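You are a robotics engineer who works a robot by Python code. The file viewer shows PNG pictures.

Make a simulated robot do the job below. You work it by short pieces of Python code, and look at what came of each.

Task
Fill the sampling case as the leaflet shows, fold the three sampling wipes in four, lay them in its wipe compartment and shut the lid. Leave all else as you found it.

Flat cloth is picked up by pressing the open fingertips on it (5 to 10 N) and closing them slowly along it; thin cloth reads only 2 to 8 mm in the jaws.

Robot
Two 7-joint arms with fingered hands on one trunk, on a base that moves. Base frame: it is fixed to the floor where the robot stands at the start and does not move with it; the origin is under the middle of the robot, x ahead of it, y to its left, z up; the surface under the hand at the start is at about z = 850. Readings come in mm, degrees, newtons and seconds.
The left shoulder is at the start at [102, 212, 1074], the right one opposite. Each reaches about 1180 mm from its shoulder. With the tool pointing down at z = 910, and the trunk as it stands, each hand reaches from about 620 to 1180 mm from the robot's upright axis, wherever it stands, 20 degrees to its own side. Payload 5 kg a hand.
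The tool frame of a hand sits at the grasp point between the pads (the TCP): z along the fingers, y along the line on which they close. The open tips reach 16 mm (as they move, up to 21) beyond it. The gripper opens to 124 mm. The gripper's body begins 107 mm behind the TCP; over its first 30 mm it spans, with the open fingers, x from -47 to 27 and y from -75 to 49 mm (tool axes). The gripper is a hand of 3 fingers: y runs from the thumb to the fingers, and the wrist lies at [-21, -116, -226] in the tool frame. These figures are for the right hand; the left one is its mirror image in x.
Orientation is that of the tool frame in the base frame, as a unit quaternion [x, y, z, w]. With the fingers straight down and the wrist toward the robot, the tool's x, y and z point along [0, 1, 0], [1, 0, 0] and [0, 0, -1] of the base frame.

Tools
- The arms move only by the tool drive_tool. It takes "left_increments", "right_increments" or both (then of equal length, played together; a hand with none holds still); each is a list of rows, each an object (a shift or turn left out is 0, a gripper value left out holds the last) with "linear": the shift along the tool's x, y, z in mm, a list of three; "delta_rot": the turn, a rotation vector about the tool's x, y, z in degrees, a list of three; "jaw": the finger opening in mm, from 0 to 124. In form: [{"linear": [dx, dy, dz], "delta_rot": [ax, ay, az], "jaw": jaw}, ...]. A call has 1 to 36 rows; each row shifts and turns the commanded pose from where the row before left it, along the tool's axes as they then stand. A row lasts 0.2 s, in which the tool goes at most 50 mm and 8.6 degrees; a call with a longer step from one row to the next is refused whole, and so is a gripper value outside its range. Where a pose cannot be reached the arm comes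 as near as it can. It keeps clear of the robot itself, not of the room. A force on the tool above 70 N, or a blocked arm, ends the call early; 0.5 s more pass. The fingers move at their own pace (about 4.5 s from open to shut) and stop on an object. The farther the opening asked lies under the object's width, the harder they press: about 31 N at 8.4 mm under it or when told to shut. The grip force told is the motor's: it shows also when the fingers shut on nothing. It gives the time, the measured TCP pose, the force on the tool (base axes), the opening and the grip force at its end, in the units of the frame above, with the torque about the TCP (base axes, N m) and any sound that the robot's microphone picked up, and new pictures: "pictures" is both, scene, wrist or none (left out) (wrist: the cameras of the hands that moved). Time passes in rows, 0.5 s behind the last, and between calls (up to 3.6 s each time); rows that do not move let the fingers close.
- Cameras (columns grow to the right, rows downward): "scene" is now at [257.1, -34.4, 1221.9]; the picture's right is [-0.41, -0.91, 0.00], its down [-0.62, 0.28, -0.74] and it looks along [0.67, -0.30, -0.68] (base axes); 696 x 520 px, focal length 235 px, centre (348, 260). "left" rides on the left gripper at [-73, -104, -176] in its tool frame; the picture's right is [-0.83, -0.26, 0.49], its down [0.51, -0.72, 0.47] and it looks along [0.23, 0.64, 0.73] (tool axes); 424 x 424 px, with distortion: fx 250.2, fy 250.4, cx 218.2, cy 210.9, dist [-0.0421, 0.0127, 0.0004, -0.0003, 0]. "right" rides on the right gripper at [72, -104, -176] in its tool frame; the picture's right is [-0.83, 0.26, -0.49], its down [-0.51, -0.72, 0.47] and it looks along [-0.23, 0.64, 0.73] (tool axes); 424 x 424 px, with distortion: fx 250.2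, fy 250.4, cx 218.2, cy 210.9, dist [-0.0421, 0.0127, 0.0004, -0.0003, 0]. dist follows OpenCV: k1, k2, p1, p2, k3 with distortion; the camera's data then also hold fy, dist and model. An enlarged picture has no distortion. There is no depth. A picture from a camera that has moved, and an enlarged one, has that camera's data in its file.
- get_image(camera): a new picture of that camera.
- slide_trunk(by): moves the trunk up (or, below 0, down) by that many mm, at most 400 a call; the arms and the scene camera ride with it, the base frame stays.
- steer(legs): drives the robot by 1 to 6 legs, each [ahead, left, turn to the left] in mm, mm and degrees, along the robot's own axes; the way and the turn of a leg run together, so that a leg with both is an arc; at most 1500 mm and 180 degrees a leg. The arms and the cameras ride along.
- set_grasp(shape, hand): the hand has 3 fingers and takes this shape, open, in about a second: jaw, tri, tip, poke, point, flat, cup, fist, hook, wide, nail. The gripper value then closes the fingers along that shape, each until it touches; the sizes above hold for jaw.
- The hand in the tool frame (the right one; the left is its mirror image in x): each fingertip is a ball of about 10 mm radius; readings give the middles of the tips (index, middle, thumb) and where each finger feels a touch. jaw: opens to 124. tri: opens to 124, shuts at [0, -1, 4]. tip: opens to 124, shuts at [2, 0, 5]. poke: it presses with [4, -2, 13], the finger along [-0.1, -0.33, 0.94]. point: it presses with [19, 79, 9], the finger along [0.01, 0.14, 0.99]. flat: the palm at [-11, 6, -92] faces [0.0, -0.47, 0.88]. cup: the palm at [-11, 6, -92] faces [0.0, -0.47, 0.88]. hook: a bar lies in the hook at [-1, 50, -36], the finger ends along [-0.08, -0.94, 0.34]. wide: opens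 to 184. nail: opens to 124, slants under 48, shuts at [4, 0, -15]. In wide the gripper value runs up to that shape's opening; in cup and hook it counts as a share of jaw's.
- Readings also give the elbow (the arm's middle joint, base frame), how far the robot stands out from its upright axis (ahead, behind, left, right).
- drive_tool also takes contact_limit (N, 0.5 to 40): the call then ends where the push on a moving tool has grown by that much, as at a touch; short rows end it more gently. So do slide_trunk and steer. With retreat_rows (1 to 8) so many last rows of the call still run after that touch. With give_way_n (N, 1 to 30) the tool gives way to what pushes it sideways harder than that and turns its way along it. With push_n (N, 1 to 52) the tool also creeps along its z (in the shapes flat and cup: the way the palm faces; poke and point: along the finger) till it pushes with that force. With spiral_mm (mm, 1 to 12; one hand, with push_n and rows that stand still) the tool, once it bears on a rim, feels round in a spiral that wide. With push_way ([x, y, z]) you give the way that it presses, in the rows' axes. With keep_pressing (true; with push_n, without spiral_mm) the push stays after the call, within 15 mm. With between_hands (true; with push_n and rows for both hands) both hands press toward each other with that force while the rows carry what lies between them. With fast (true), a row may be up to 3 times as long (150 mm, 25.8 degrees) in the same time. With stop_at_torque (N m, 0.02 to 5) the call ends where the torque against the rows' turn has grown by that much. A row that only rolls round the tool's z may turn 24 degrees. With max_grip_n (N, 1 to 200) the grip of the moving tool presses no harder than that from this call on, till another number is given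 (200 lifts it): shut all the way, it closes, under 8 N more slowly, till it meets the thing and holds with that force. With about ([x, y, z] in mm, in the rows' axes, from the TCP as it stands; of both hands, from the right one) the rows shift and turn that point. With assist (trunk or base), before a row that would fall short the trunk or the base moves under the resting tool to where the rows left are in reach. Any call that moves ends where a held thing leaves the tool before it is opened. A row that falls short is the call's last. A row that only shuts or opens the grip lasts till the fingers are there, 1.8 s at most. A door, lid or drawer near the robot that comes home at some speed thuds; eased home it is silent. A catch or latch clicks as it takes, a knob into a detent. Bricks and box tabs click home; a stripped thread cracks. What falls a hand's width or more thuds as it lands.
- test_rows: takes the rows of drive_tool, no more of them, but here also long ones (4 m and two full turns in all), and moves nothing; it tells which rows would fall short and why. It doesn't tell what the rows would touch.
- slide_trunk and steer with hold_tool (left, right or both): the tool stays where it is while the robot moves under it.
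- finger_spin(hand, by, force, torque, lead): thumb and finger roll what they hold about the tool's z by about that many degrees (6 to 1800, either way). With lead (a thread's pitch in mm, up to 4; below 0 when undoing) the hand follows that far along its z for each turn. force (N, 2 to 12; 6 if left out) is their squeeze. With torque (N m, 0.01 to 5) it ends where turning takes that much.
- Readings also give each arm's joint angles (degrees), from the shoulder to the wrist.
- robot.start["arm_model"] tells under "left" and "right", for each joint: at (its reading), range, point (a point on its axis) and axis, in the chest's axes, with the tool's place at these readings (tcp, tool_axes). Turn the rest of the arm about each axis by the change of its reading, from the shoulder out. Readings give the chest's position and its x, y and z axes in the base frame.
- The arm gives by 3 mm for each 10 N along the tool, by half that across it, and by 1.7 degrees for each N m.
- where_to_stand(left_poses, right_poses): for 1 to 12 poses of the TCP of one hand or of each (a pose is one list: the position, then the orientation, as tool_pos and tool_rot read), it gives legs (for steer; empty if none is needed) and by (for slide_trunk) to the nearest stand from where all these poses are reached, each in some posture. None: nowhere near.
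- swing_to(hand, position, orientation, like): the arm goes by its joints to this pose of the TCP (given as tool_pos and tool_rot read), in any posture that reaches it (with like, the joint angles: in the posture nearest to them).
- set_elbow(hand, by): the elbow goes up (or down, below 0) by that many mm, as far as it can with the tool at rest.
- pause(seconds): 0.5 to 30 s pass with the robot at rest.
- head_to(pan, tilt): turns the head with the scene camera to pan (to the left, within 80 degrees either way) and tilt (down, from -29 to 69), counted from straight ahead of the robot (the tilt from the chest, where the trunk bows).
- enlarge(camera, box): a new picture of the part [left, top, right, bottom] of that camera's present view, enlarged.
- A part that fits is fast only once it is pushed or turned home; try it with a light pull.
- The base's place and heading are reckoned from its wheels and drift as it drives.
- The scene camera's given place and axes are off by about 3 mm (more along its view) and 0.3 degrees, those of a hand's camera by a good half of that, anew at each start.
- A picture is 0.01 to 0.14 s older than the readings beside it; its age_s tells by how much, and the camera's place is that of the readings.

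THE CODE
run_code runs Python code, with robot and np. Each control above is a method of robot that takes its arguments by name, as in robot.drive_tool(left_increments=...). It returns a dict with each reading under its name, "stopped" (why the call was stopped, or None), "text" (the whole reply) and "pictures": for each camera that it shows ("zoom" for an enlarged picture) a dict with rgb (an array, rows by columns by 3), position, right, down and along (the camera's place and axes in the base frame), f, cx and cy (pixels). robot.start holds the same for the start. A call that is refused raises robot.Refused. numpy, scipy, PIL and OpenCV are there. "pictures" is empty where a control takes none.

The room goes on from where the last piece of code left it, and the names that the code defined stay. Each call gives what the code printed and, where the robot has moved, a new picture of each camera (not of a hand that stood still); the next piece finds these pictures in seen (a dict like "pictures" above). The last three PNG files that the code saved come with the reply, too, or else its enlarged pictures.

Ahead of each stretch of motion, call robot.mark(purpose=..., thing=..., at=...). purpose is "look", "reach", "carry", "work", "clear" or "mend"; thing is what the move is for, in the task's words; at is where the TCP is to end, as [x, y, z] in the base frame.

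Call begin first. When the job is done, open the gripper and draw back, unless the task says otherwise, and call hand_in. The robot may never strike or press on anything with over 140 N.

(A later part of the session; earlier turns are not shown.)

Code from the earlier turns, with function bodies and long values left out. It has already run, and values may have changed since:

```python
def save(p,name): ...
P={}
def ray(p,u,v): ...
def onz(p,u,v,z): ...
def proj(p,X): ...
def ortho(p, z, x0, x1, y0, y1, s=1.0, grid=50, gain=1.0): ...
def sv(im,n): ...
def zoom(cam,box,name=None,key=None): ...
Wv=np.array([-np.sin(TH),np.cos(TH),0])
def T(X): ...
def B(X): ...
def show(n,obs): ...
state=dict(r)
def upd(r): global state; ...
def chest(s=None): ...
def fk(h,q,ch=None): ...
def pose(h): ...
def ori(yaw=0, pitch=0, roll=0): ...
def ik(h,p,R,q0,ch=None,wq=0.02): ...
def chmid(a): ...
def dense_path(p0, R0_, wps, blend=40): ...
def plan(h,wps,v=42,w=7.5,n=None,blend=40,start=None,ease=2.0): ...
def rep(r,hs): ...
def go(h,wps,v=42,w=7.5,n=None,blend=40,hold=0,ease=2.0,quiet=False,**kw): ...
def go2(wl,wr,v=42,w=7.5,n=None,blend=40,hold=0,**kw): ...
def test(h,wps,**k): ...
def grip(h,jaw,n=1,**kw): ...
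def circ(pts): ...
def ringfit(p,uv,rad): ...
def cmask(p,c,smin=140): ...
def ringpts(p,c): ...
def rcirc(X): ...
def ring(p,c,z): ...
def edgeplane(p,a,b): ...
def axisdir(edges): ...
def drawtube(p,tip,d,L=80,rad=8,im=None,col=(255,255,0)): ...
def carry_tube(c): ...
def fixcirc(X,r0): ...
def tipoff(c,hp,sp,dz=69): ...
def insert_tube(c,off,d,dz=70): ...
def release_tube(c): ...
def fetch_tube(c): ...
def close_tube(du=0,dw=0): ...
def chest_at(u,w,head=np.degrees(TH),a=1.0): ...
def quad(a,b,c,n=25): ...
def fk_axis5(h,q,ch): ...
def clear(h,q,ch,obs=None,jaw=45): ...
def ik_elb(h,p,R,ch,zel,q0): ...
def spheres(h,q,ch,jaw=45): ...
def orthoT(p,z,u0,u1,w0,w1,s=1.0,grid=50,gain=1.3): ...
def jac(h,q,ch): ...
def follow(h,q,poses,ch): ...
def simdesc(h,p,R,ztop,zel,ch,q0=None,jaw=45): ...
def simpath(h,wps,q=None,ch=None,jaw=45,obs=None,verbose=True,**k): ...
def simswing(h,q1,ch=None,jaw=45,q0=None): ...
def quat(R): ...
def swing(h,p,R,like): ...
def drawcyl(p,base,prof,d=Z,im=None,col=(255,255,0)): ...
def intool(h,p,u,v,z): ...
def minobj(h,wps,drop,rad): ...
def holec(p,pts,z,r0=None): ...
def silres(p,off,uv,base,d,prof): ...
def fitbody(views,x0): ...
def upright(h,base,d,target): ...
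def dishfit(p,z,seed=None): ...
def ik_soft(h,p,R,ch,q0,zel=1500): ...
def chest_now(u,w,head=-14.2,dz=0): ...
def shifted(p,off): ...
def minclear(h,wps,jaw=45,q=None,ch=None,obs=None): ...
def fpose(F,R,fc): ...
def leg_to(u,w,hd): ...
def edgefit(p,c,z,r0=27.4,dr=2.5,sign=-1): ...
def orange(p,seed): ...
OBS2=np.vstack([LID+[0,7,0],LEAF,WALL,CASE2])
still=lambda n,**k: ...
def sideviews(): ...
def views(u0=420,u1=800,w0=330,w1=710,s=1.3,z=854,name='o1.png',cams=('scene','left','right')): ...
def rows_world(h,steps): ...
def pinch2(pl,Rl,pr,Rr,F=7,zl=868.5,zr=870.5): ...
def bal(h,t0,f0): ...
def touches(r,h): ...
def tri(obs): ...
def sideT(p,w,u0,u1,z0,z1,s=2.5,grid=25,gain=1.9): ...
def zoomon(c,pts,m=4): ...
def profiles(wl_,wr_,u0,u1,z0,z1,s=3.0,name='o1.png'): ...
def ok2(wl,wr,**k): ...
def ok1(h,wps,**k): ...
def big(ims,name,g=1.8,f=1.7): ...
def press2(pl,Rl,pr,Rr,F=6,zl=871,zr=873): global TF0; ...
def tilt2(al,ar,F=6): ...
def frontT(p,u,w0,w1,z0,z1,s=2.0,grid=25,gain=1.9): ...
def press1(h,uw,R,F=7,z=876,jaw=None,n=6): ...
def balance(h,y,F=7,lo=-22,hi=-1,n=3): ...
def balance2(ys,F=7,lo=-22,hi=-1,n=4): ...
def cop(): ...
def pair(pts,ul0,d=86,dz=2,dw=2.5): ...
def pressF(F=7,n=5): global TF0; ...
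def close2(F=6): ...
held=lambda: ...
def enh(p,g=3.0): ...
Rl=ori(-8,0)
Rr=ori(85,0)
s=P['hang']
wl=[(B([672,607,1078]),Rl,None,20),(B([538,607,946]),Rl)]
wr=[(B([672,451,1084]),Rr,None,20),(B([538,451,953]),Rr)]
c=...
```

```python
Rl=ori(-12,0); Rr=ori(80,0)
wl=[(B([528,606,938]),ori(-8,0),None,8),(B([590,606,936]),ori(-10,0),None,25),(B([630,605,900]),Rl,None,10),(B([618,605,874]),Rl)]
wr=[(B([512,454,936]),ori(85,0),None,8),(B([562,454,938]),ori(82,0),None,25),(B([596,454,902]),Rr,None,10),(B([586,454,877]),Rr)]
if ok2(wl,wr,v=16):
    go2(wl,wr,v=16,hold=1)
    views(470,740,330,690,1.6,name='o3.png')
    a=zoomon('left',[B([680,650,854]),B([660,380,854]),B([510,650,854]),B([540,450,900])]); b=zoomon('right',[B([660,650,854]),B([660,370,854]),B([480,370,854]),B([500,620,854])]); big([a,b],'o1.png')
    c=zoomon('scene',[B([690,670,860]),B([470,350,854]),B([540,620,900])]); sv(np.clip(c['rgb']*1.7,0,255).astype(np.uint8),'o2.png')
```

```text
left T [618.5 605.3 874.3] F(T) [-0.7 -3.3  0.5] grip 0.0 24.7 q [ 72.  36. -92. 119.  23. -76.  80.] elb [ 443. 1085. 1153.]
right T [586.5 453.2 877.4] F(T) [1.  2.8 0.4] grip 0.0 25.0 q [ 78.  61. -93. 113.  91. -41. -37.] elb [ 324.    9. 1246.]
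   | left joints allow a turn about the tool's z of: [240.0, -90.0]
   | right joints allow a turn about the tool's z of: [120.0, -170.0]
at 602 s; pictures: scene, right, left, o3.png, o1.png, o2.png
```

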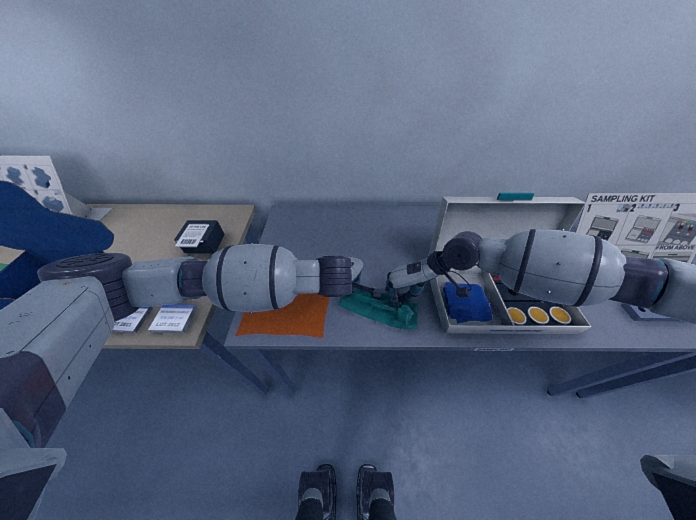

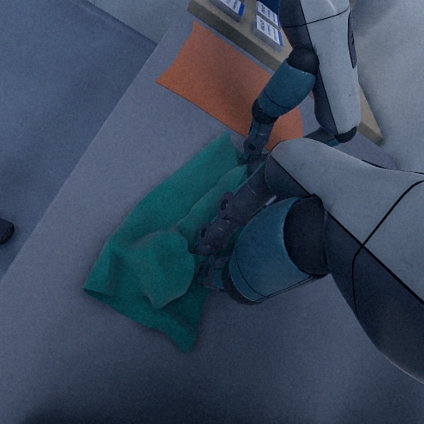

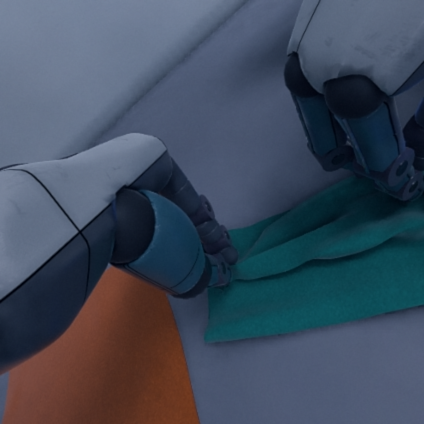

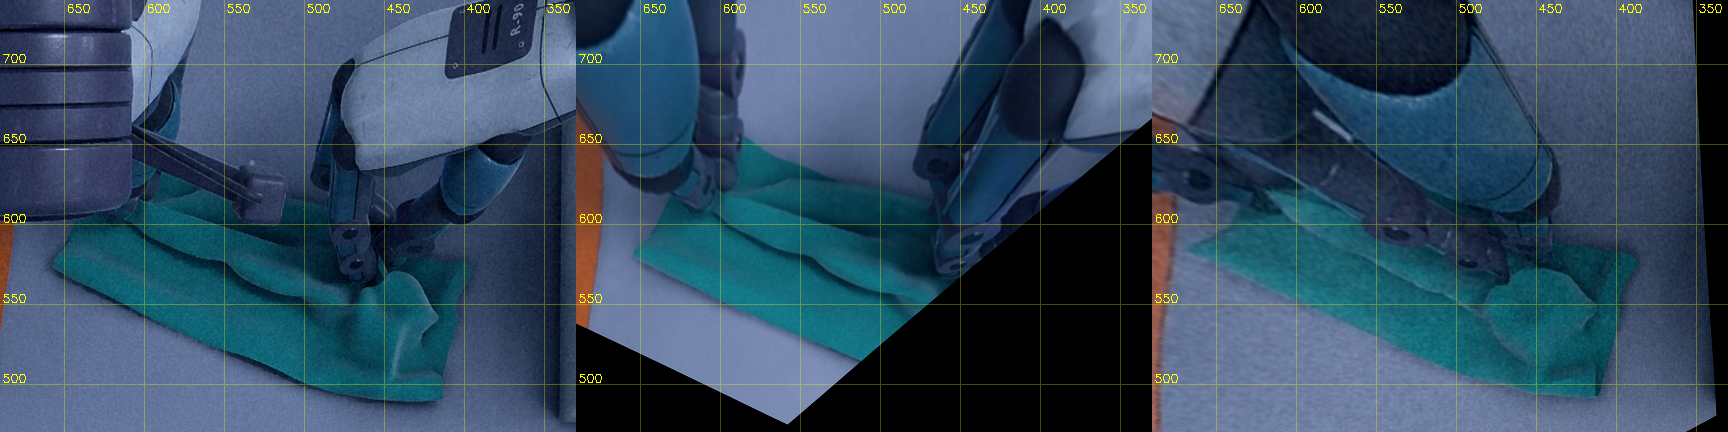

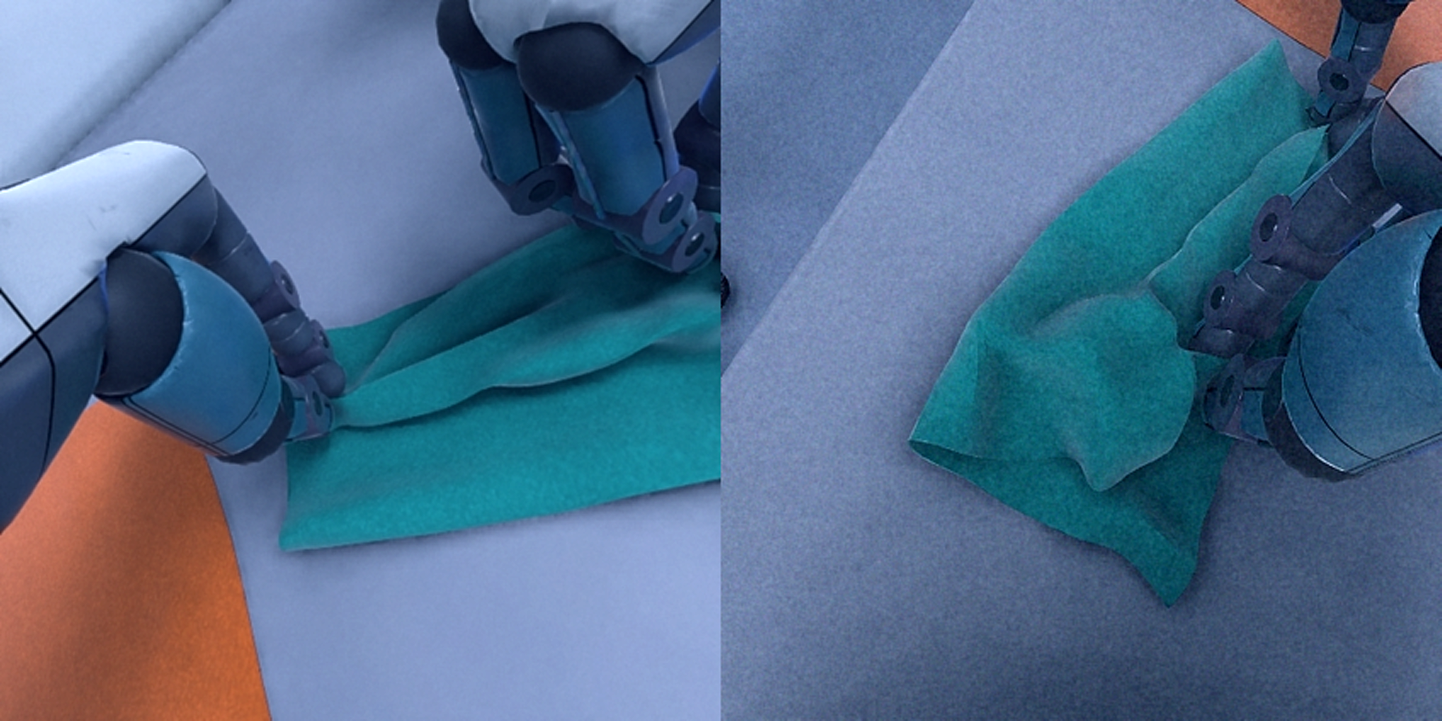

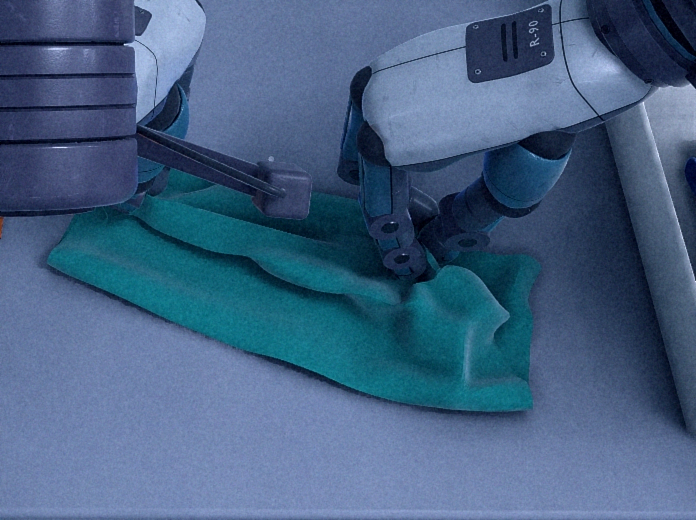

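```python
import inspect
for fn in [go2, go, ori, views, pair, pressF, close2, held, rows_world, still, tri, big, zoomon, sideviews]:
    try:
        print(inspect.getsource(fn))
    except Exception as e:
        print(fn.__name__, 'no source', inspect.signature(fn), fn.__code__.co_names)
print({k:(v if not hasattr(v,'shape') else np.round(v,1)) for k,v in state.items()} if isinstance(state,dict) else state)
views(440,760,340,980,1.4,name='now')
```

```text
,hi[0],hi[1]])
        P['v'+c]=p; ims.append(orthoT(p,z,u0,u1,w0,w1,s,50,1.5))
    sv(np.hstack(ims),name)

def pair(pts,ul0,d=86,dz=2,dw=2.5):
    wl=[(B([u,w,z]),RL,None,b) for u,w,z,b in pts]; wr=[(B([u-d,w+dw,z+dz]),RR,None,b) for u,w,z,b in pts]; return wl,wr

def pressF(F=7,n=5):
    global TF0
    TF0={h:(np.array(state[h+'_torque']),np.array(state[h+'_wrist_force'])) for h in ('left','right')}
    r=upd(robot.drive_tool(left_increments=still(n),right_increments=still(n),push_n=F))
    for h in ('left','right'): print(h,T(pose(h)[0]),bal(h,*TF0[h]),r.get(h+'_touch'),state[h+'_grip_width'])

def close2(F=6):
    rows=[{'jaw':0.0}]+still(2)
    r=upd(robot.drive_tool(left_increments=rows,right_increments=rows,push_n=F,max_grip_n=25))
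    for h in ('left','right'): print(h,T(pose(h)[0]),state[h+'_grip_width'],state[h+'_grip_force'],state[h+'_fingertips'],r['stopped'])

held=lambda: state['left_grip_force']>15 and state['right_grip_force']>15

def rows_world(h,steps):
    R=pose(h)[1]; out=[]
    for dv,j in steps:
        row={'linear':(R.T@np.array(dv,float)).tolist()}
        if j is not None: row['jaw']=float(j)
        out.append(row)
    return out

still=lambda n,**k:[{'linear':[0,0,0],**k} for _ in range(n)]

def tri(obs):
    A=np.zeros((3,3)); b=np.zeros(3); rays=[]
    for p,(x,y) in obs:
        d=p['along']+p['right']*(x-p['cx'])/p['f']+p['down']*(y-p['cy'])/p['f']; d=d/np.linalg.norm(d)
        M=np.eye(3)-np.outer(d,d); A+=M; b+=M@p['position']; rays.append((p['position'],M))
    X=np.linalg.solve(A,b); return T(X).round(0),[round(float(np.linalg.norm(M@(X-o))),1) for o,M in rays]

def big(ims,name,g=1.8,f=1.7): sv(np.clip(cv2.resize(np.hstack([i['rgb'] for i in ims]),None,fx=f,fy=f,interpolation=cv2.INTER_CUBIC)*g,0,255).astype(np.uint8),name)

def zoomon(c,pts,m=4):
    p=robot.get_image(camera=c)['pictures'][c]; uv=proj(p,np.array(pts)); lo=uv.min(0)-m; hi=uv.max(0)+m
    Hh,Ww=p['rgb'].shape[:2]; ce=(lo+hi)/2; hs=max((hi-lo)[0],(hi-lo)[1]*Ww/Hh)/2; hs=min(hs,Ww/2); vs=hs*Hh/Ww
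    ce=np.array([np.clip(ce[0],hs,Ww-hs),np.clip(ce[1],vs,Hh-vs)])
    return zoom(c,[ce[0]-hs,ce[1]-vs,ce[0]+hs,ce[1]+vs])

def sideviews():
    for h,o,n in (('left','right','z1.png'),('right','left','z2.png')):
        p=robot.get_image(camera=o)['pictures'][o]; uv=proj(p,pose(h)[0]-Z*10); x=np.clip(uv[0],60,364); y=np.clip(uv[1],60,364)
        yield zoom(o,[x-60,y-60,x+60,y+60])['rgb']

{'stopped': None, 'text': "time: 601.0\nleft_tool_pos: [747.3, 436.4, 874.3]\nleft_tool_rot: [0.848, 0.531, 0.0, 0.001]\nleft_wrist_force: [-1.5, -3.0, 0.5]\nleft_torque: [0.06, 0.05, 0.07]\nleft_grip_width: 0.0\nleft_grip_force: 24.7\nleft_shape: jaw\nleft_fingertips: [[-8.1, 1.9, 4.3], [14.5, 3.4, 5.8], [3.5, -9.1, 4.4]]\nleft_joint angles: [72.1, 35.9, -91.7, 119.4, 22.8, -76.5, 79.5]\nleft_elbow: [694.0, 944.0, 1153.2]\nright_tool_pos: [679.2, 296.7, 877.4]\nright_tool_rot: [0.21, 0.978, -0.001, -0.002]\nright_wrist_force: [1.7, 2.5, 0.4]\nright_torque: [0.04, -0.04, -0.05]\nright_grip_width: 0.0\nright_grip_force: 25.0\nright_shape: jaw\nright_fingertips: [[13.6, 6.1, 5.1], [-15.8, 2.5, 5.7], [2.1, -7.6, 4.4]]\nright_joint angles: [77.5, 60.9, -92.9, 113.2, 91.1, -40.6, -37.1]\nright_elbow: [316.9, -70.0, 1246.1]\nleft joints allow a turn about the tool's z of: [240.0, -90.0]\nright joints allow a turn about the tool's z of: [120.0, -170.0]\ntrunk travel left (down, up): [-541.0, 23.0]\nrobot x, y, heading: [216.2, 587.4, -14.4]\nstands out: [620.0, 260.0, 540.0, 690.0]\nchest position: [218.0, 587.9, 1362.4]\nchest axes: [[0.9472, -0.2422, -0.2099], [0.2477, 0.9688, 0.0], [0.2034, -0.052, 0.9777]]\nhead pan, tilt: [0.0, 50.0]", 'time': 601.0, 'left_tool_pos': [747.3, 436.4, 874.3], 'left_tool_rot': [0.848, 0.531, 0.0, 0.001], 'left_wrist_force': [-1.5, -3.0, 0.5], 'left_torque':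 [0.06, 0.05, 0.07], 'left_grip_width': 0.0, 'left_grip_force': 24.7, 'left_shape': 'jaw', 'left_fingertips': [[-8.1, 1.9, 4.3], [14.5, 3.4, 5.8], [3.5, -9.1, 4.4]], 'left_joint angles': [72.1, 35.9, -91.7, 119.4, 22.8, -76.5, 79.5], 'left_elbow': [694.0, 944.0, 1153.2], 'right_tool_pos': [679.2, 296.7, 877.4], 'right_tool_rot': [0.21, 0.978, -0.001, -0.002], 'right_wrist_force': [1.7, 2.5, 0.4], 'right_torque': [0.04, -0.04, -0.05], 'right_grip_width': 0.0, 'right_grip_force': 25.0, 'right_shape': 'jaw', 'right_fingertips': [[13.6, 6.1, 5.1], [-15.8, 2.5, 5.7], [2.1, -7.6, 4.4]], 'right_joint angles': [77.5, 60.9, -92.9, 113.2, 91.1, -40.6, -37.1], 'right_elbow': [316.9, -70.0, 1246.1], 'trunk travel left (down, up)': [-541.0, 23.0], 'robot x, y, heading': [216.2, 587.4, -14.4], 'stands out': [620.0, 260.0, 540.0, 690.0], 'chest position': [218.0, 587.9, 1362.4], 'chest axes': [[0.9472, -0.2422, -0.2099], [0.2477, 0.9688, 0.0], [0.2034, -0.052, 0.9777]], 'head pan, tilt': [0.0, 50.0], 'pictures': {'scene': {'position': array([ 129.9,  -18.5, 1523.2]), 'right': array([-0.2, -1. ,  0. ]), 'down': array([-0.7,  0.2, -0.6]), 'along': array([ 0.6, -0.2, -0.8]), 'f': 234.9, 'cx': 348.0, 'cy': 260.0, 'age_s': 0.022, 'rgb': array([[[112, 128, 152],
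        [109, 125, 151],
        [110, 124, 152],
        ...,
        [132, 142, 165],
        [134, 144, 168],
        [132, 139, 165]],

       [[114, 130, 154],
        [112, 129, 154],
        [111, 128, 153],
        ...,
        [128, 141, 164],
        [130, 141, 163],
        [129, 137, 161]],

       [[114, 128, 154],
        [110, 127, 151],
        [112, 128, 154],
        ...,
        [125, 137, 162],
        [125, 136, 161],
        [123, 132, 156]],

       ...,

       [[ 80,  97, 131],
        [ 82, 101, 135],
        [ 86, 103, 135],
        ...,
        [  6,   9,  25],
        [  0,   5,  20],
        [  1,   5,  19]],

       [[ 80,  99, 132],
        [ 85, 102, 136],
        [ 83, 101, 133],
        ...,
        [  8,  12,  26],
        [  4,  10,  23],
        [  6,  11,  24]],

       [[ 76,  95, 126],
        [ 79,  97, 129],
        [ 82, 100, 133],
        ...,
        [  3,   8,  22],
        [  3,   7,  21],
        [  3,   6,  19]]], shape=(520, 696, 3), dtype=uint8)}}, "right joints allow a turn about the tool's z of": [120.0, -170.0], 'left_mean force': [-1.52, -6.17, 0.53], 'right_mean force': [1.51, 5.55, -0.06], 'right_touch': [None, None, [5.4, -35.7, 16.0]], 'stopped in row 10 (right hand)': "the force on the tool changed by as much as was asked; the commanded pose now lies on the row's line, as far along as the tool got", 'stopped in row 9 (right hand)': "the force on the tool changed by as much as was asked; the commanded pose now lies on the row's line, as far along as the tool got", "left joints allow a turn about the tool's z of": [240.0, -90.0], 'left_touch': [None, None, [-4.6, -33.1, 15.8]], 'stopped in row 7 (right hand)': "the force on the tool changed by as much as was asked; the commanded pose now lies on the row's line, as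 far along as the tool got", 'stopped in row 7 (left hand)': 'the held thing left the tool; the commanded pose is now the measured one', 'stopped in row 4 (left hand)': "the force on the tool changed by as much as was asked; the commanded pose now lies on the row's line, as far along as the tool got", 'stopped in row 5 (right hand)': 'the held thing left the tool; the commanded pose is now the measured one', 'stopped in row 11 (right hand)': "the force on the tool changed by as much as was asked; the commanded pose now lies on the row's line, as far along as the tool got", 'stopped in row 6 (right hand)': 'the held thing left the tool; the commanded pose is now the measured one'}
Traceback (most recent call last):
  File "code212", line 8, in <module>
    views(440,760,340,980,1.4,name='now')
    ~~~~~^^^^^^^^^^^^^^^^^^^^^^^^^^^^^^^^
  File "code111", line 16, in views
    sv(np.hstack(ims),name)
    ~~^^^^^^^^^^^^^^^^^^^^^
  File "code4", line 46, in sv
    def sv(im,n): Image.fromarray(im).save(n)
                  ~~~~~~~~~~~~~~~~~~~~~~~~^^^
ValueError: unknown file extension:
at 606 s; pictures: 1099_zoom.png
```

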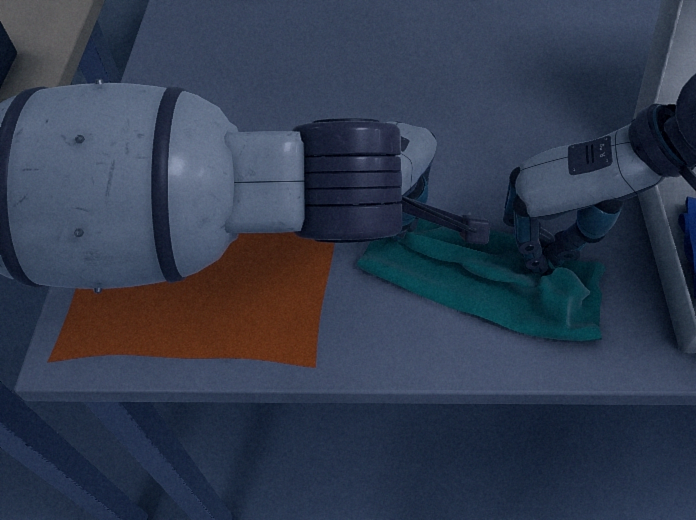

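```python
views(440,760,340,740,1.6,name='now.png')
L=robot.get_image(camera='left')['pictures']['left']; Rr=robot.get_image(camera='right')['pictures']['right']
big([L,Rr],'h.png')
```

```text
at 610 s; pictures: now.png, h.png
```

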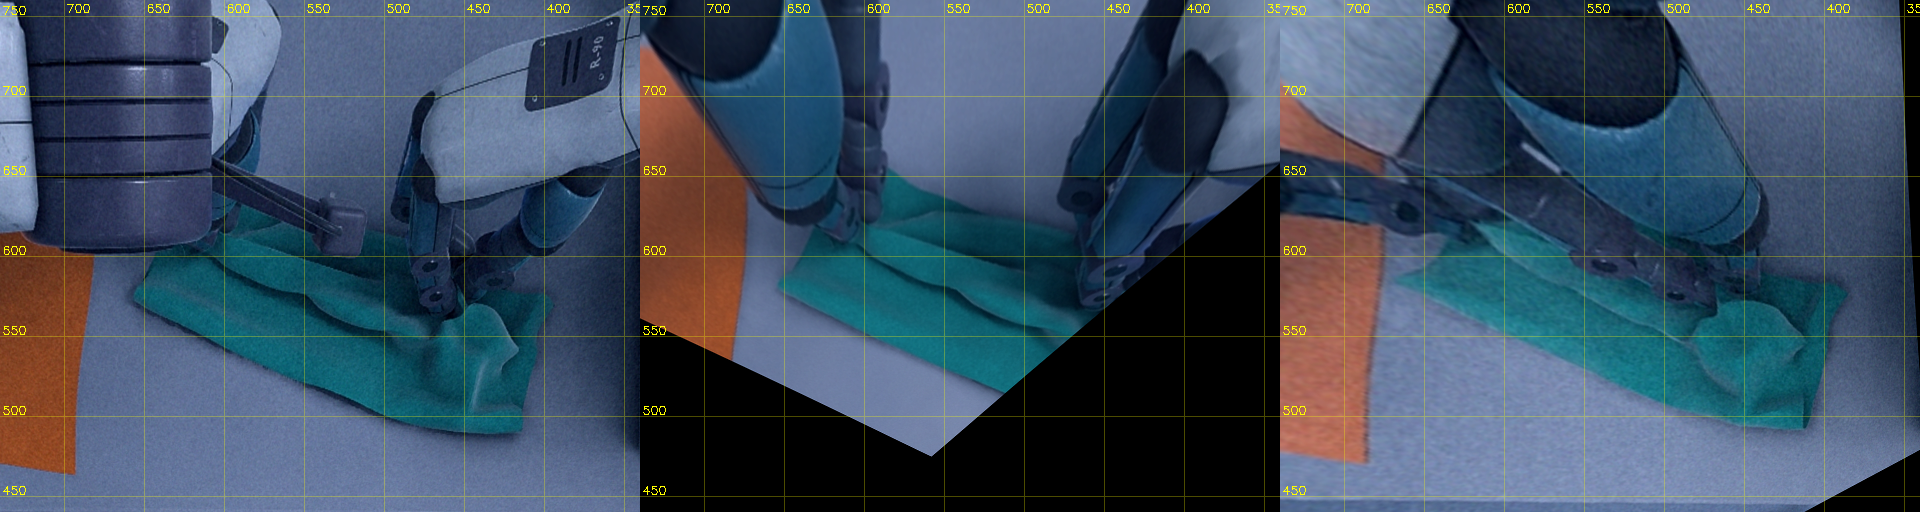

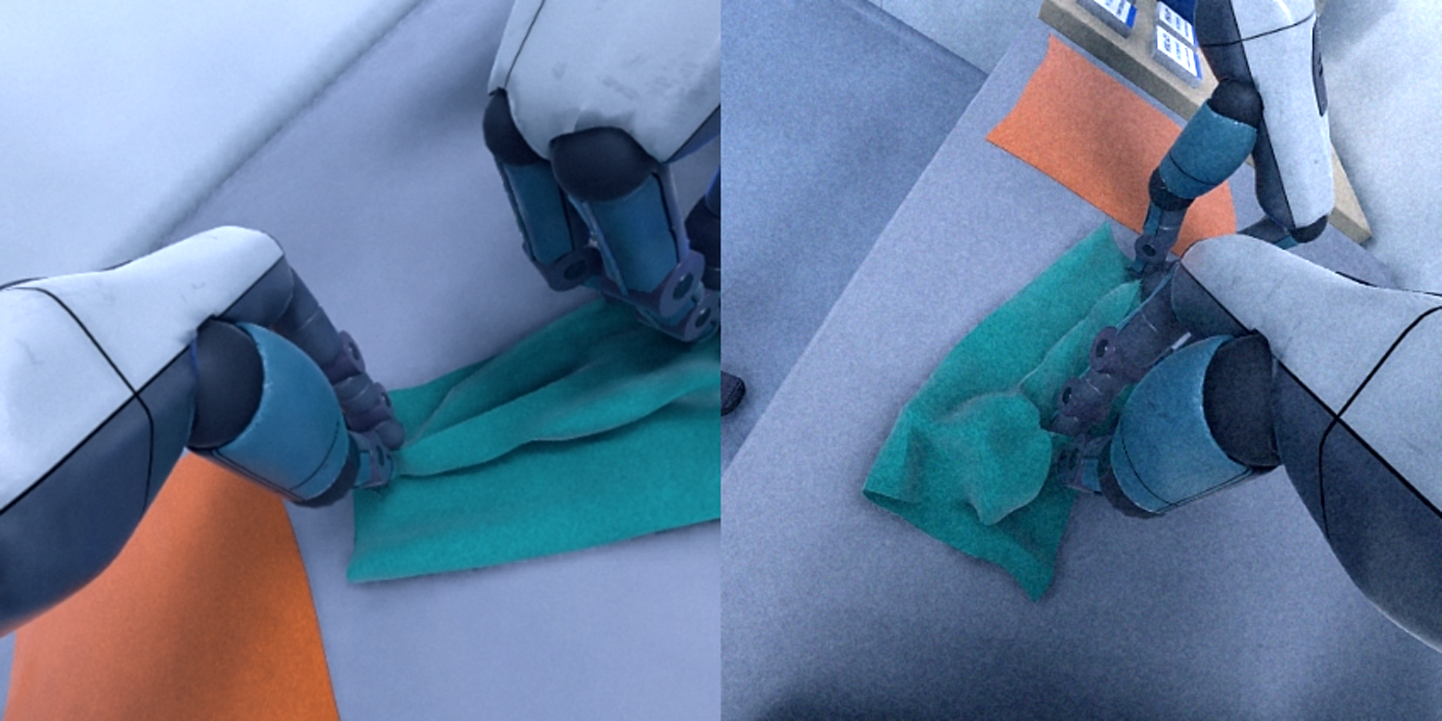

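```python
for yaw in (90,75,60,45):
    for uf in (690,715,740):
        wr=[(B([580,455,1000]),ori(85,0)),(B([490,462,1110]),ori(90,0)),(B([uf,465,880]),ori(yaw,0))]
        print(yaw,uf,minclear('right',wr,0))
```

```text
min clear ('fore', 0) at [690. 465. 880.] end q [ 79.  50. -89.  95. 106. -51. -59.]
90 690 0
min clear ('fore', -22) at [715. 465. 880.] end q [ 79.  48. -88.  90. 107. -53. -61.]
90 715 -22
min clear ('fore', -36) at [740. 465. 880.] end q [ 80.  46. -87.  86. 109. -54. -63.]
90 740 -36
min clear ('fore', 27) at [690. 465. 880.] end q [ 79.  53. -90. 100.  96. -42. -38.]
75 690 27
min clear ('fore', 3) at [715. 465. 880.] end q [ 80.  51. -90.  96.  98. -44. -41.]
75 715 3
min clear ('fore', -18) at [740. 465. 880.] end q [ 80.  49. -89.  91. 100. -45. -44.]
75 740 -18
min clear ('cuff', 51) at [690. 465. 880.] end q [ 79.  55. -92. 105.  79. -37. -12.]
60 690 51
min clear ('cuff', 32) at [715. 465. 880.] end q [ 80.  53. -92. 101.  82. -38. -15.]
60 715 32
min clear ('fore', 10) at [740. 465. 880.] end q [ 81.  51. -91.  97.  85. -38. -19.]
60 740 10
min clear ('cuff', 73) at [690. 465. 880.] end q [ 77.  55. -90. 109.  59. -39.  17.]
45 690 73
min clear ('cuff', 53) at [715. 465. 880.] end q [ 78.  54. -91. 105.  62. -39.  14.]
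45 715 53
min clear ('cuff', 36) at [740. 465. 880.] end q [ 79.  52. -91. 101.  66. -38.  11.]
45 740 36
at 610 s; pictures: none, as the robot has not moved
```

```python
robot.mark(purpose='mend',thing='green sampling wipe',at=B([490,615,1112]).tolist())
wl=[(B([590,606,960]),ori(-8,0),None,40),(B([490,615,1112]),ori(0,-14),None,0)]
wr=[(B([570,452,965]),ori(80,0),None,40),(B([490,461,1120]),ori(80,0),None,0)]
if ok2(wl,wr,v=28):
    r=go2(wl,wr,v=28,hold=2)
    print(held())
    ps=zoomon('scene',[B([490,700,1130]),B([490,380,850]),B([490,700,850]),B([490,380,1130])])
    L=robot.get_image(camera='left')['pictures']['left']; Rr=robot.get_image(camera='right')['pictures']['right']
    sv(frontT(ps,490,360,720,840,1150,2.0),'f.png')
```

```text
left T [ 490.   616.1 1111.4] F(T) [ 0.9 -1.4  0.5] grip 0.0 25.2 q [  95.   34.  -83.  138.   65. -101.  100.] elb [ 502. 1074. 1309.]
right T [ 488.1  460.4 1118.5] F(T) [0.1 1.5 0.2] grip 0.0 25.1 q [ 95.  73. -84. 137. 100. -56. -20.] elb [ 260.  -36. 1339.]
   | left_mean force: [0.26, -1.92, 0.43]
   | right_mean force: [0.61, 1.49, 0.32]
   | left joints allow a turn about the tool's z of: [260.0, -120.0]
   | right joints allow a turn about the tool's z of: [20.0, -170.0]
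True
at 613 s; pictures: scene, right, left, f.png
```

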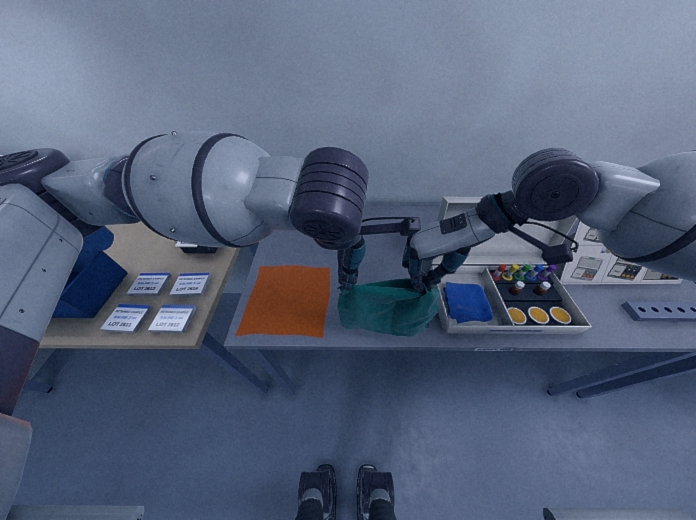

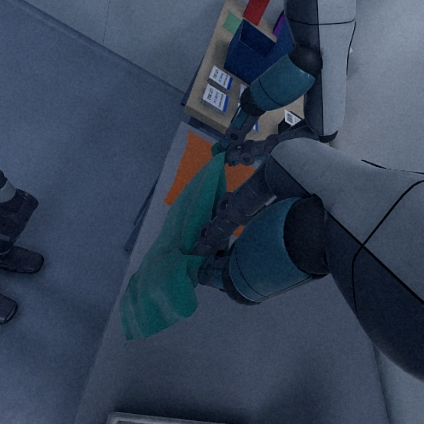

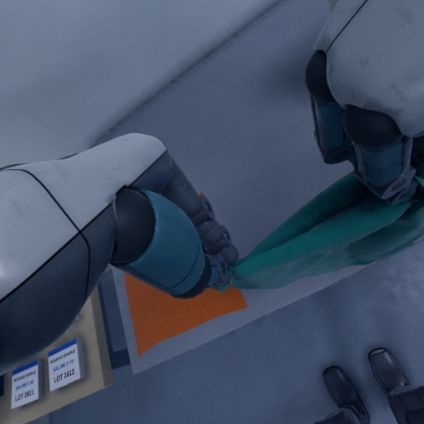

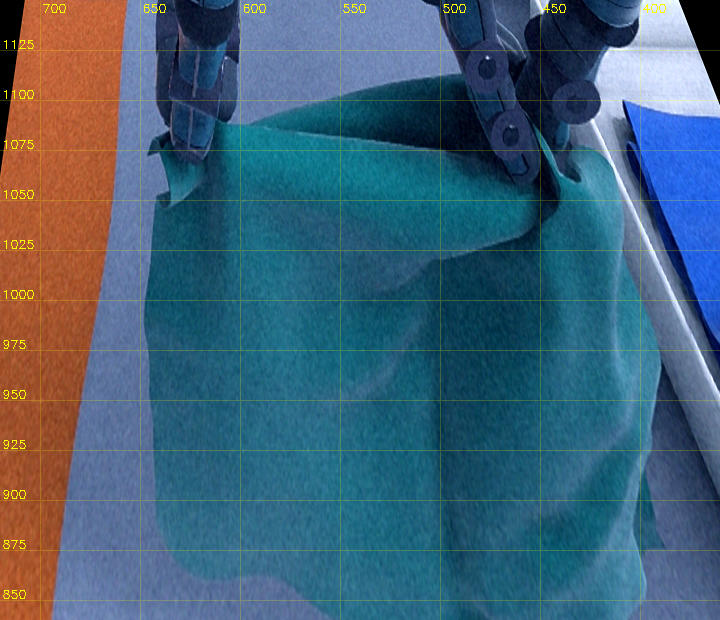

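```python
ps=zoomon('scene',[B([440,680,1130]),B([440,370,850]),B([440,680,850]),B([560,370,1130])])
pr=zoom('right',[90,130,300,340]); pl=zoom('left',[200,130,424,354])
sv(enh(ps['rgb']),'z1.png'); big([pr],'z2.png',g=2.0,f=1.8); big([pl],'z3.png',g=2.0,f=1.8)
```

```text
Traceback (most recent call last):
  File "code216", line 3, in <module>
    sv(enh(ps['rgb']),'z1.png'); big([pr],'z2.png',g=2.0,f=1.8); big([pl],'z3.png',g=2.0,f=1.8)
       ~~~^^^^^^^^^^^
  File "code195", line 2, in enh
    a=p['rgb'].astype(float); m=np.median(a.reshape(-1,3),0); return np.clip((a-m)*g+128,0,255).astype(np.uint8)
      ~^^^^^^^
IndexError: only integers, slices (`:`), ellipsis (`...`), numpy.newaxis (`None`) and integer or boolean arrays are valid indices
at 617 s; pictures: 1116_zoom.png, 1117_zoom.png, 1118_zoom.png
```

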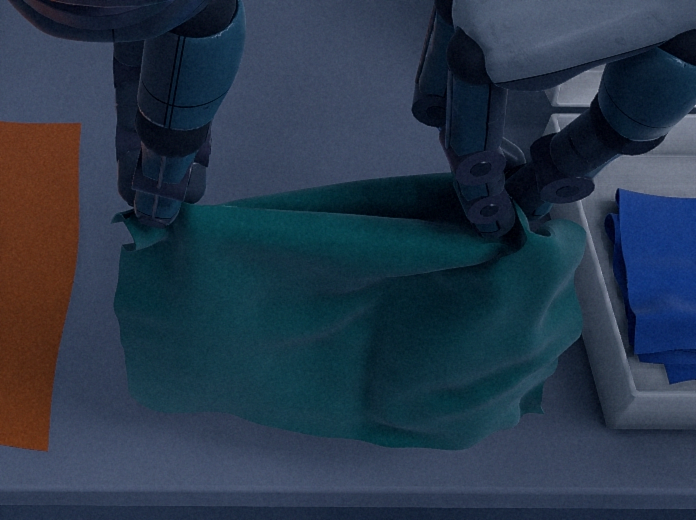

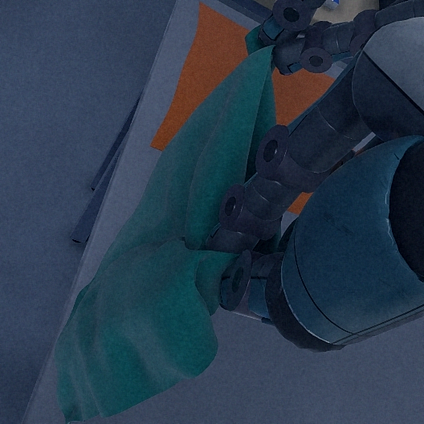

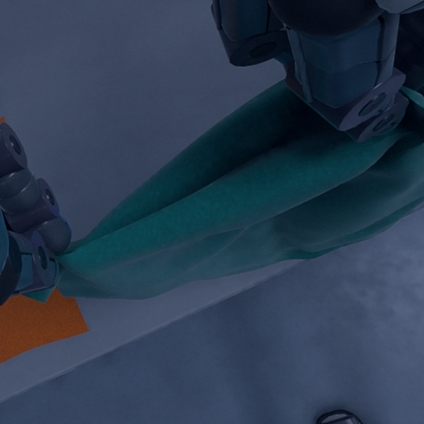

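```python
ps=zoomon('scene',[B([450,660,930]),B([450,380,870]),B([500,660,870]),B([500,380,930])])
sv(enh(ps),'z1.png')
pr=zoom('right',[100,220,230,350]); big([pr],'z2.png',g=2.4,f=1.8)
```

```text
at 621 s; pictures: z1.png, z2.png
```

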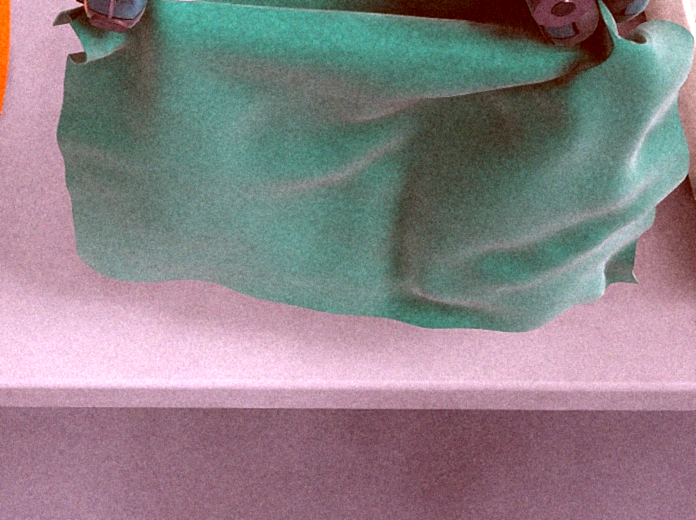

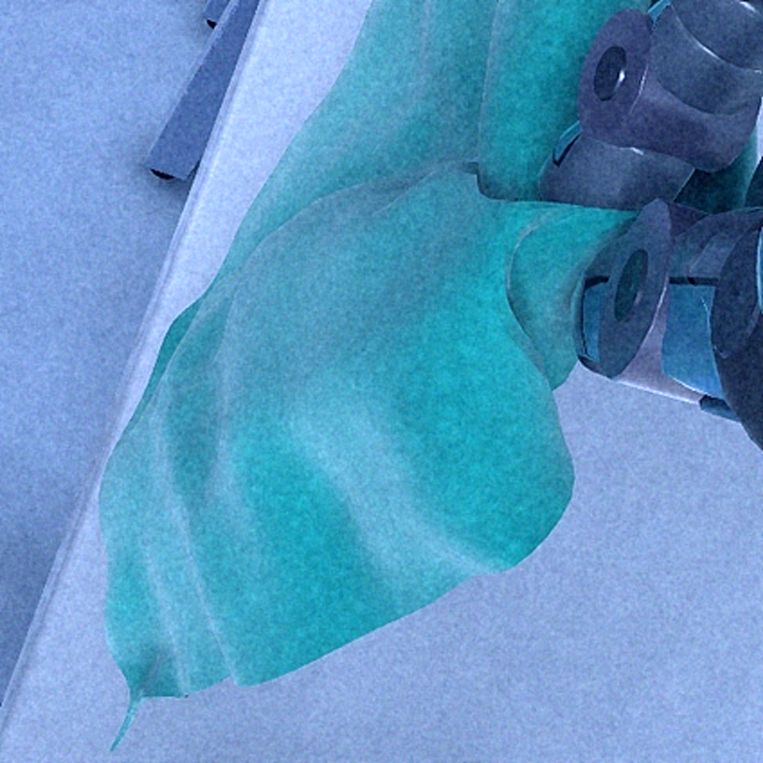

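```python
print(tri([(ps,(637,282)),(pr,(112/1.8,750/1.8))]))
for xy in [(100,275),(200,282),(420,327),(530,330)]:
    d=ps['along']+ps['right']*(xy[0]-ps['cx'])/ps['f']+ps['down']*(xy[1]-ps['cy'])/ps['f']
    print(xy,[T(ps['position']+d*(z-ps['position'][2])/d[2]).round(0) for z in (860,890,920)])
```

```text
(array([459., 402., 919.]), [0.4, 0.4])
(100, 275) [array([489., 632., 860.]), array([476., 632., 890.]), array([463., 631., 920.])]
(200, 282) [array([485., 585., 860.]), array([472., 587., 890.]), array([459., 589., 920.])]
(420, 327) [array([463., 485., 860.]), array([451., 491., 890.]), array([439., 498., 920.])]
(530, 330) [array([462., 435., 860.]), array([450., 443., 890.]), array([438., 452., 920.])]
at 621 s; pictures: none, as the robot has not moved
```

```python
robot.mark(purpose='mend',thing='green sampling wipe',at=B([708,624,895]).tolist())
wl=[(B([515,620,1062]),ori(0,-12),None,25),(B([672,624,925]),ori(0,0),None,25),(B([708,624,895]),ori(0,0),None,0)]
wr=[(B([515,465,1050]),ori(80,0),None,25),(B([660,468,922]),ori(76,0),None,25),(B([696,468,895]),ori(75,0),None,0)]
minclear('right',wr,0)
if ok2(wl,wr,v=20):
    r=go2(wl,wr,v=20,hold=1)
    print(held())
    views(440,780,340,720,1.6,name='now.png')
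```

```text
min clear ('fore', 26) at [696. 468. 895.] end q [ 81.  53. -90. 100.  96. -43. -38.]
left T [707.5 624.4 894.9] F(T) [-0.1 -1.7  0.4] grip 0.0 25.1 q [ 83.  33. -97. 110.  31. -76.  88.] elb [ 485. 1064. 1217.]
right T [697.5 468.3 895.8] F(T) [0.4 0.9 0.5] grip 0.0 25.7 q [ 81.  52. -91. 100.  97. -43. -38.] elb [ 384.   53. 1243.]
   | left joints allow a turn about the tool's z of: [60.0, -100.0]
   | right joints allow a turn about the tool's z of: [100.0, -150.0]
True
at 625 s; pictures: scene, right, left, now.png
```

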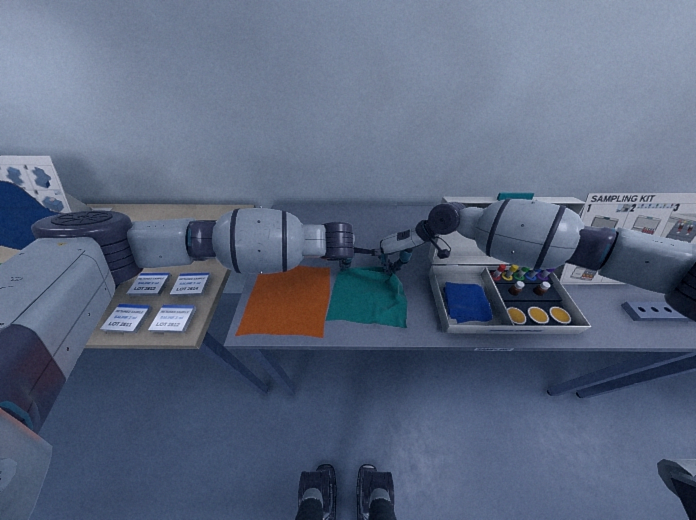

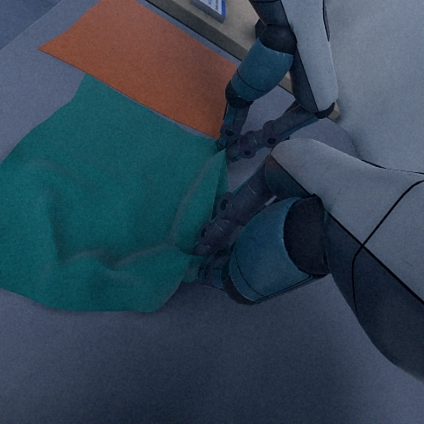

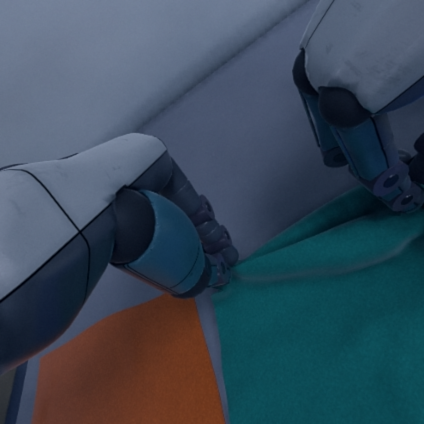

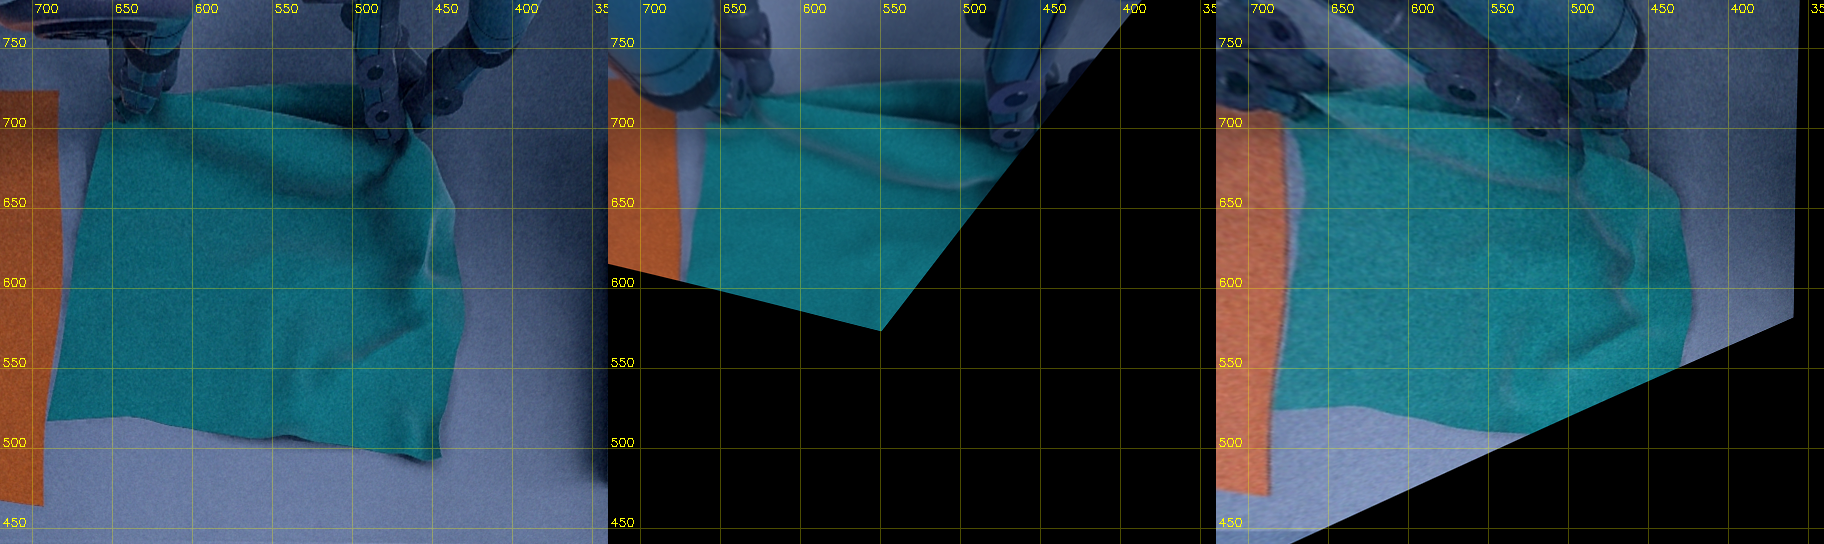

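```python
robot.mark(purpose='mend',thing='green sampling wipe',at=B([738,622,866]).tolist())
wl=[(B([714,622,870]),ori(0,0.1),None,0)]; wr=[(B([703,466,872]),ori(75,0.3),None,0)]
go2(wl,wr,v=14)
pressF(4,4)
yl=pose('left')[1][:,1]; yr=pose('right')[1][:,1]
js=[12,24,36,48,48,48]
L=rows_world('left',[(yl*(6 if i<4 else 0),j) for i,j in enumerate(js)])
Rw=rows_world('right',[((-Wv*7 if i<4 else 0*Wv),j) for i,j in enumerate(js)])
r=upd(robot.drive_tool(left_increments=L,right_increments=Rw,push_n=4)); rep(r,['left','right'])
views(560,820,360,720,1.7,name='now.png')
```

```text
left T [713.4 622.  870.2] F(T) [ 0.3 -1.6  2.3] grip 0.0 25.5 q [ 81.  32. -98. 107.  28. -74.  89.] elb [ 482. 1060. 1201.]
right T [702.4 466.1 871.2] F(T) [0.2 1.6 0.5] grip 0.0 25.0 q [ 79.  51. -90.  97.  97. -42. -40.] elb [ 386.   59. 1230.]
   | left joints allow a turn about the tool's z of: [60.0, -100.0]
   | right joints allow a turn about the tool's z of: [100.0, -150.0]
left [713.4 621.8 869.7] (array([14.6,  5.4]), array([-0.4,  0. , -1.3])) None 0.0
right [702.1 466.1 868. ] (array([37.5, 44.7]), array([-1. , -1.2, -3.2])) [[11.6, 10.6, 17.3], None, None] 0.0
left T [738.1 622.4 869.3] F(T) [ 0.  -0.1  0.1] grip 44.0 0.1 q [ 81.  32. -97. 104.  30. -72.  86.] elb [ 486. 1053. 1201.]
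right T [702.6 437.1 867.4] F(T) [ 0.  -0.1  2.4] grip 49.7 0.1 q [ 78.  53. -89.  96. 100. -43. -44.] elb [ 371.   48. 1229.]
   | left_mean force: [0.11, -0.09, 0.31]
   | right_mean force: [0.04, -0.05, 2.54]
   | left joints allow a turn about the tool's z of: [60.0, -100.0]
   | right joints allow a turn about the tool's z of: [110.0, -150.0]
at 630 s; pictures: scene, right, left, now.png
```

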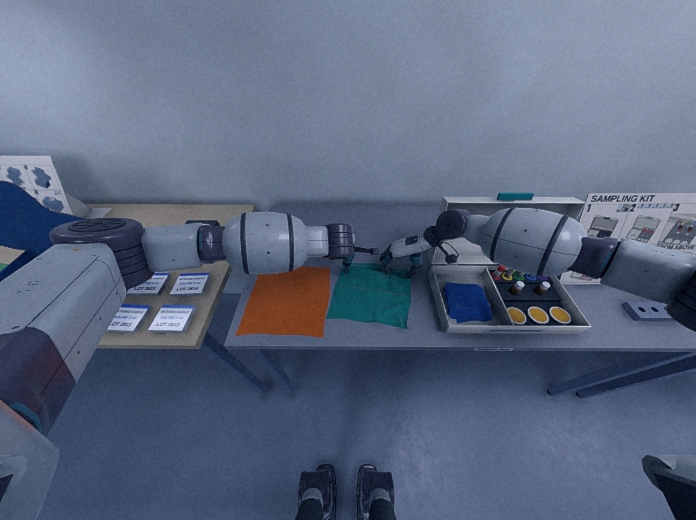

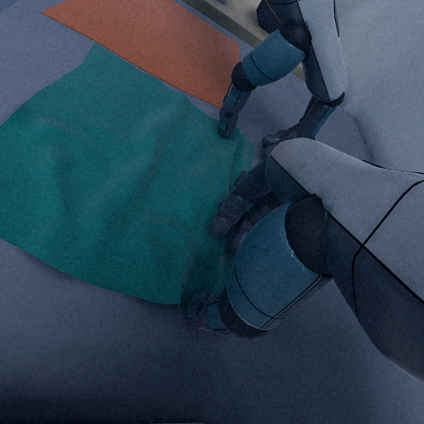

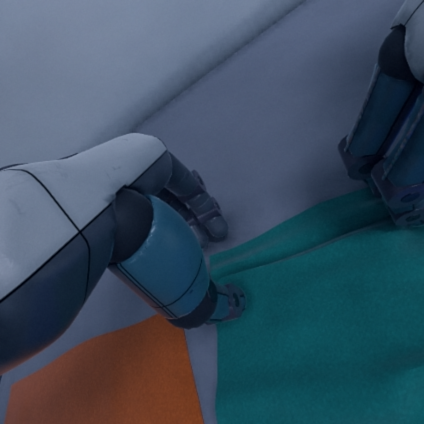

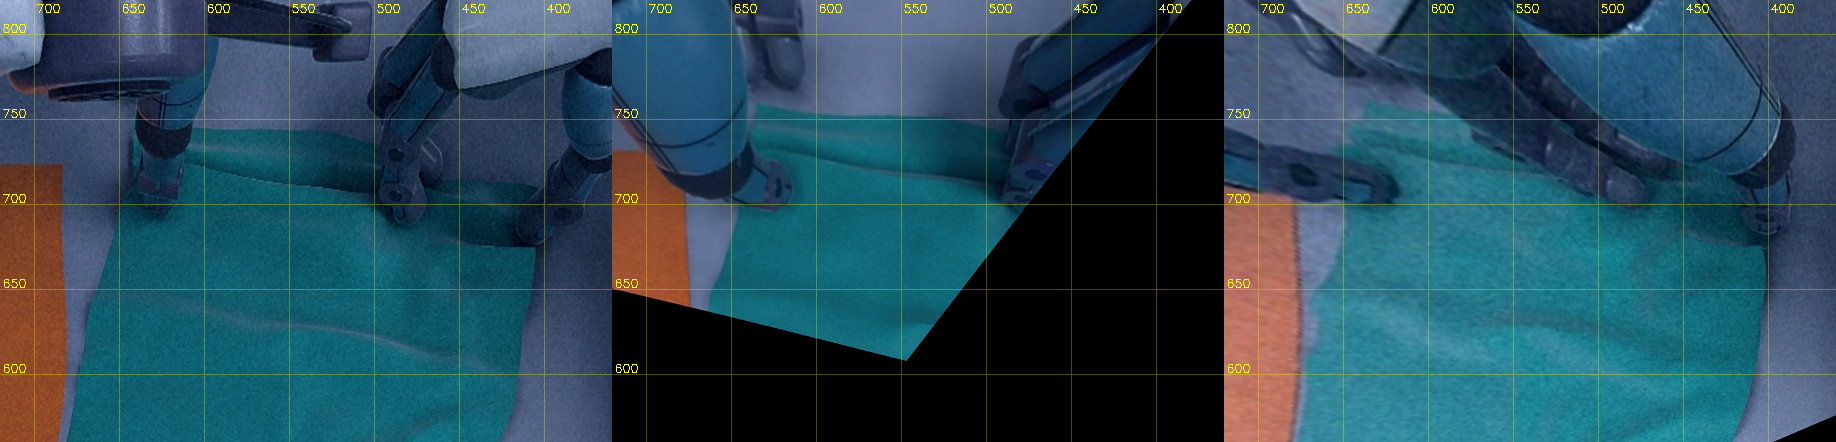

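```python
views(440,780,370,730,2.4,name='now.png',cams=('scene',),z=852)
```

```text
at 631 s; pictures: now.png
```

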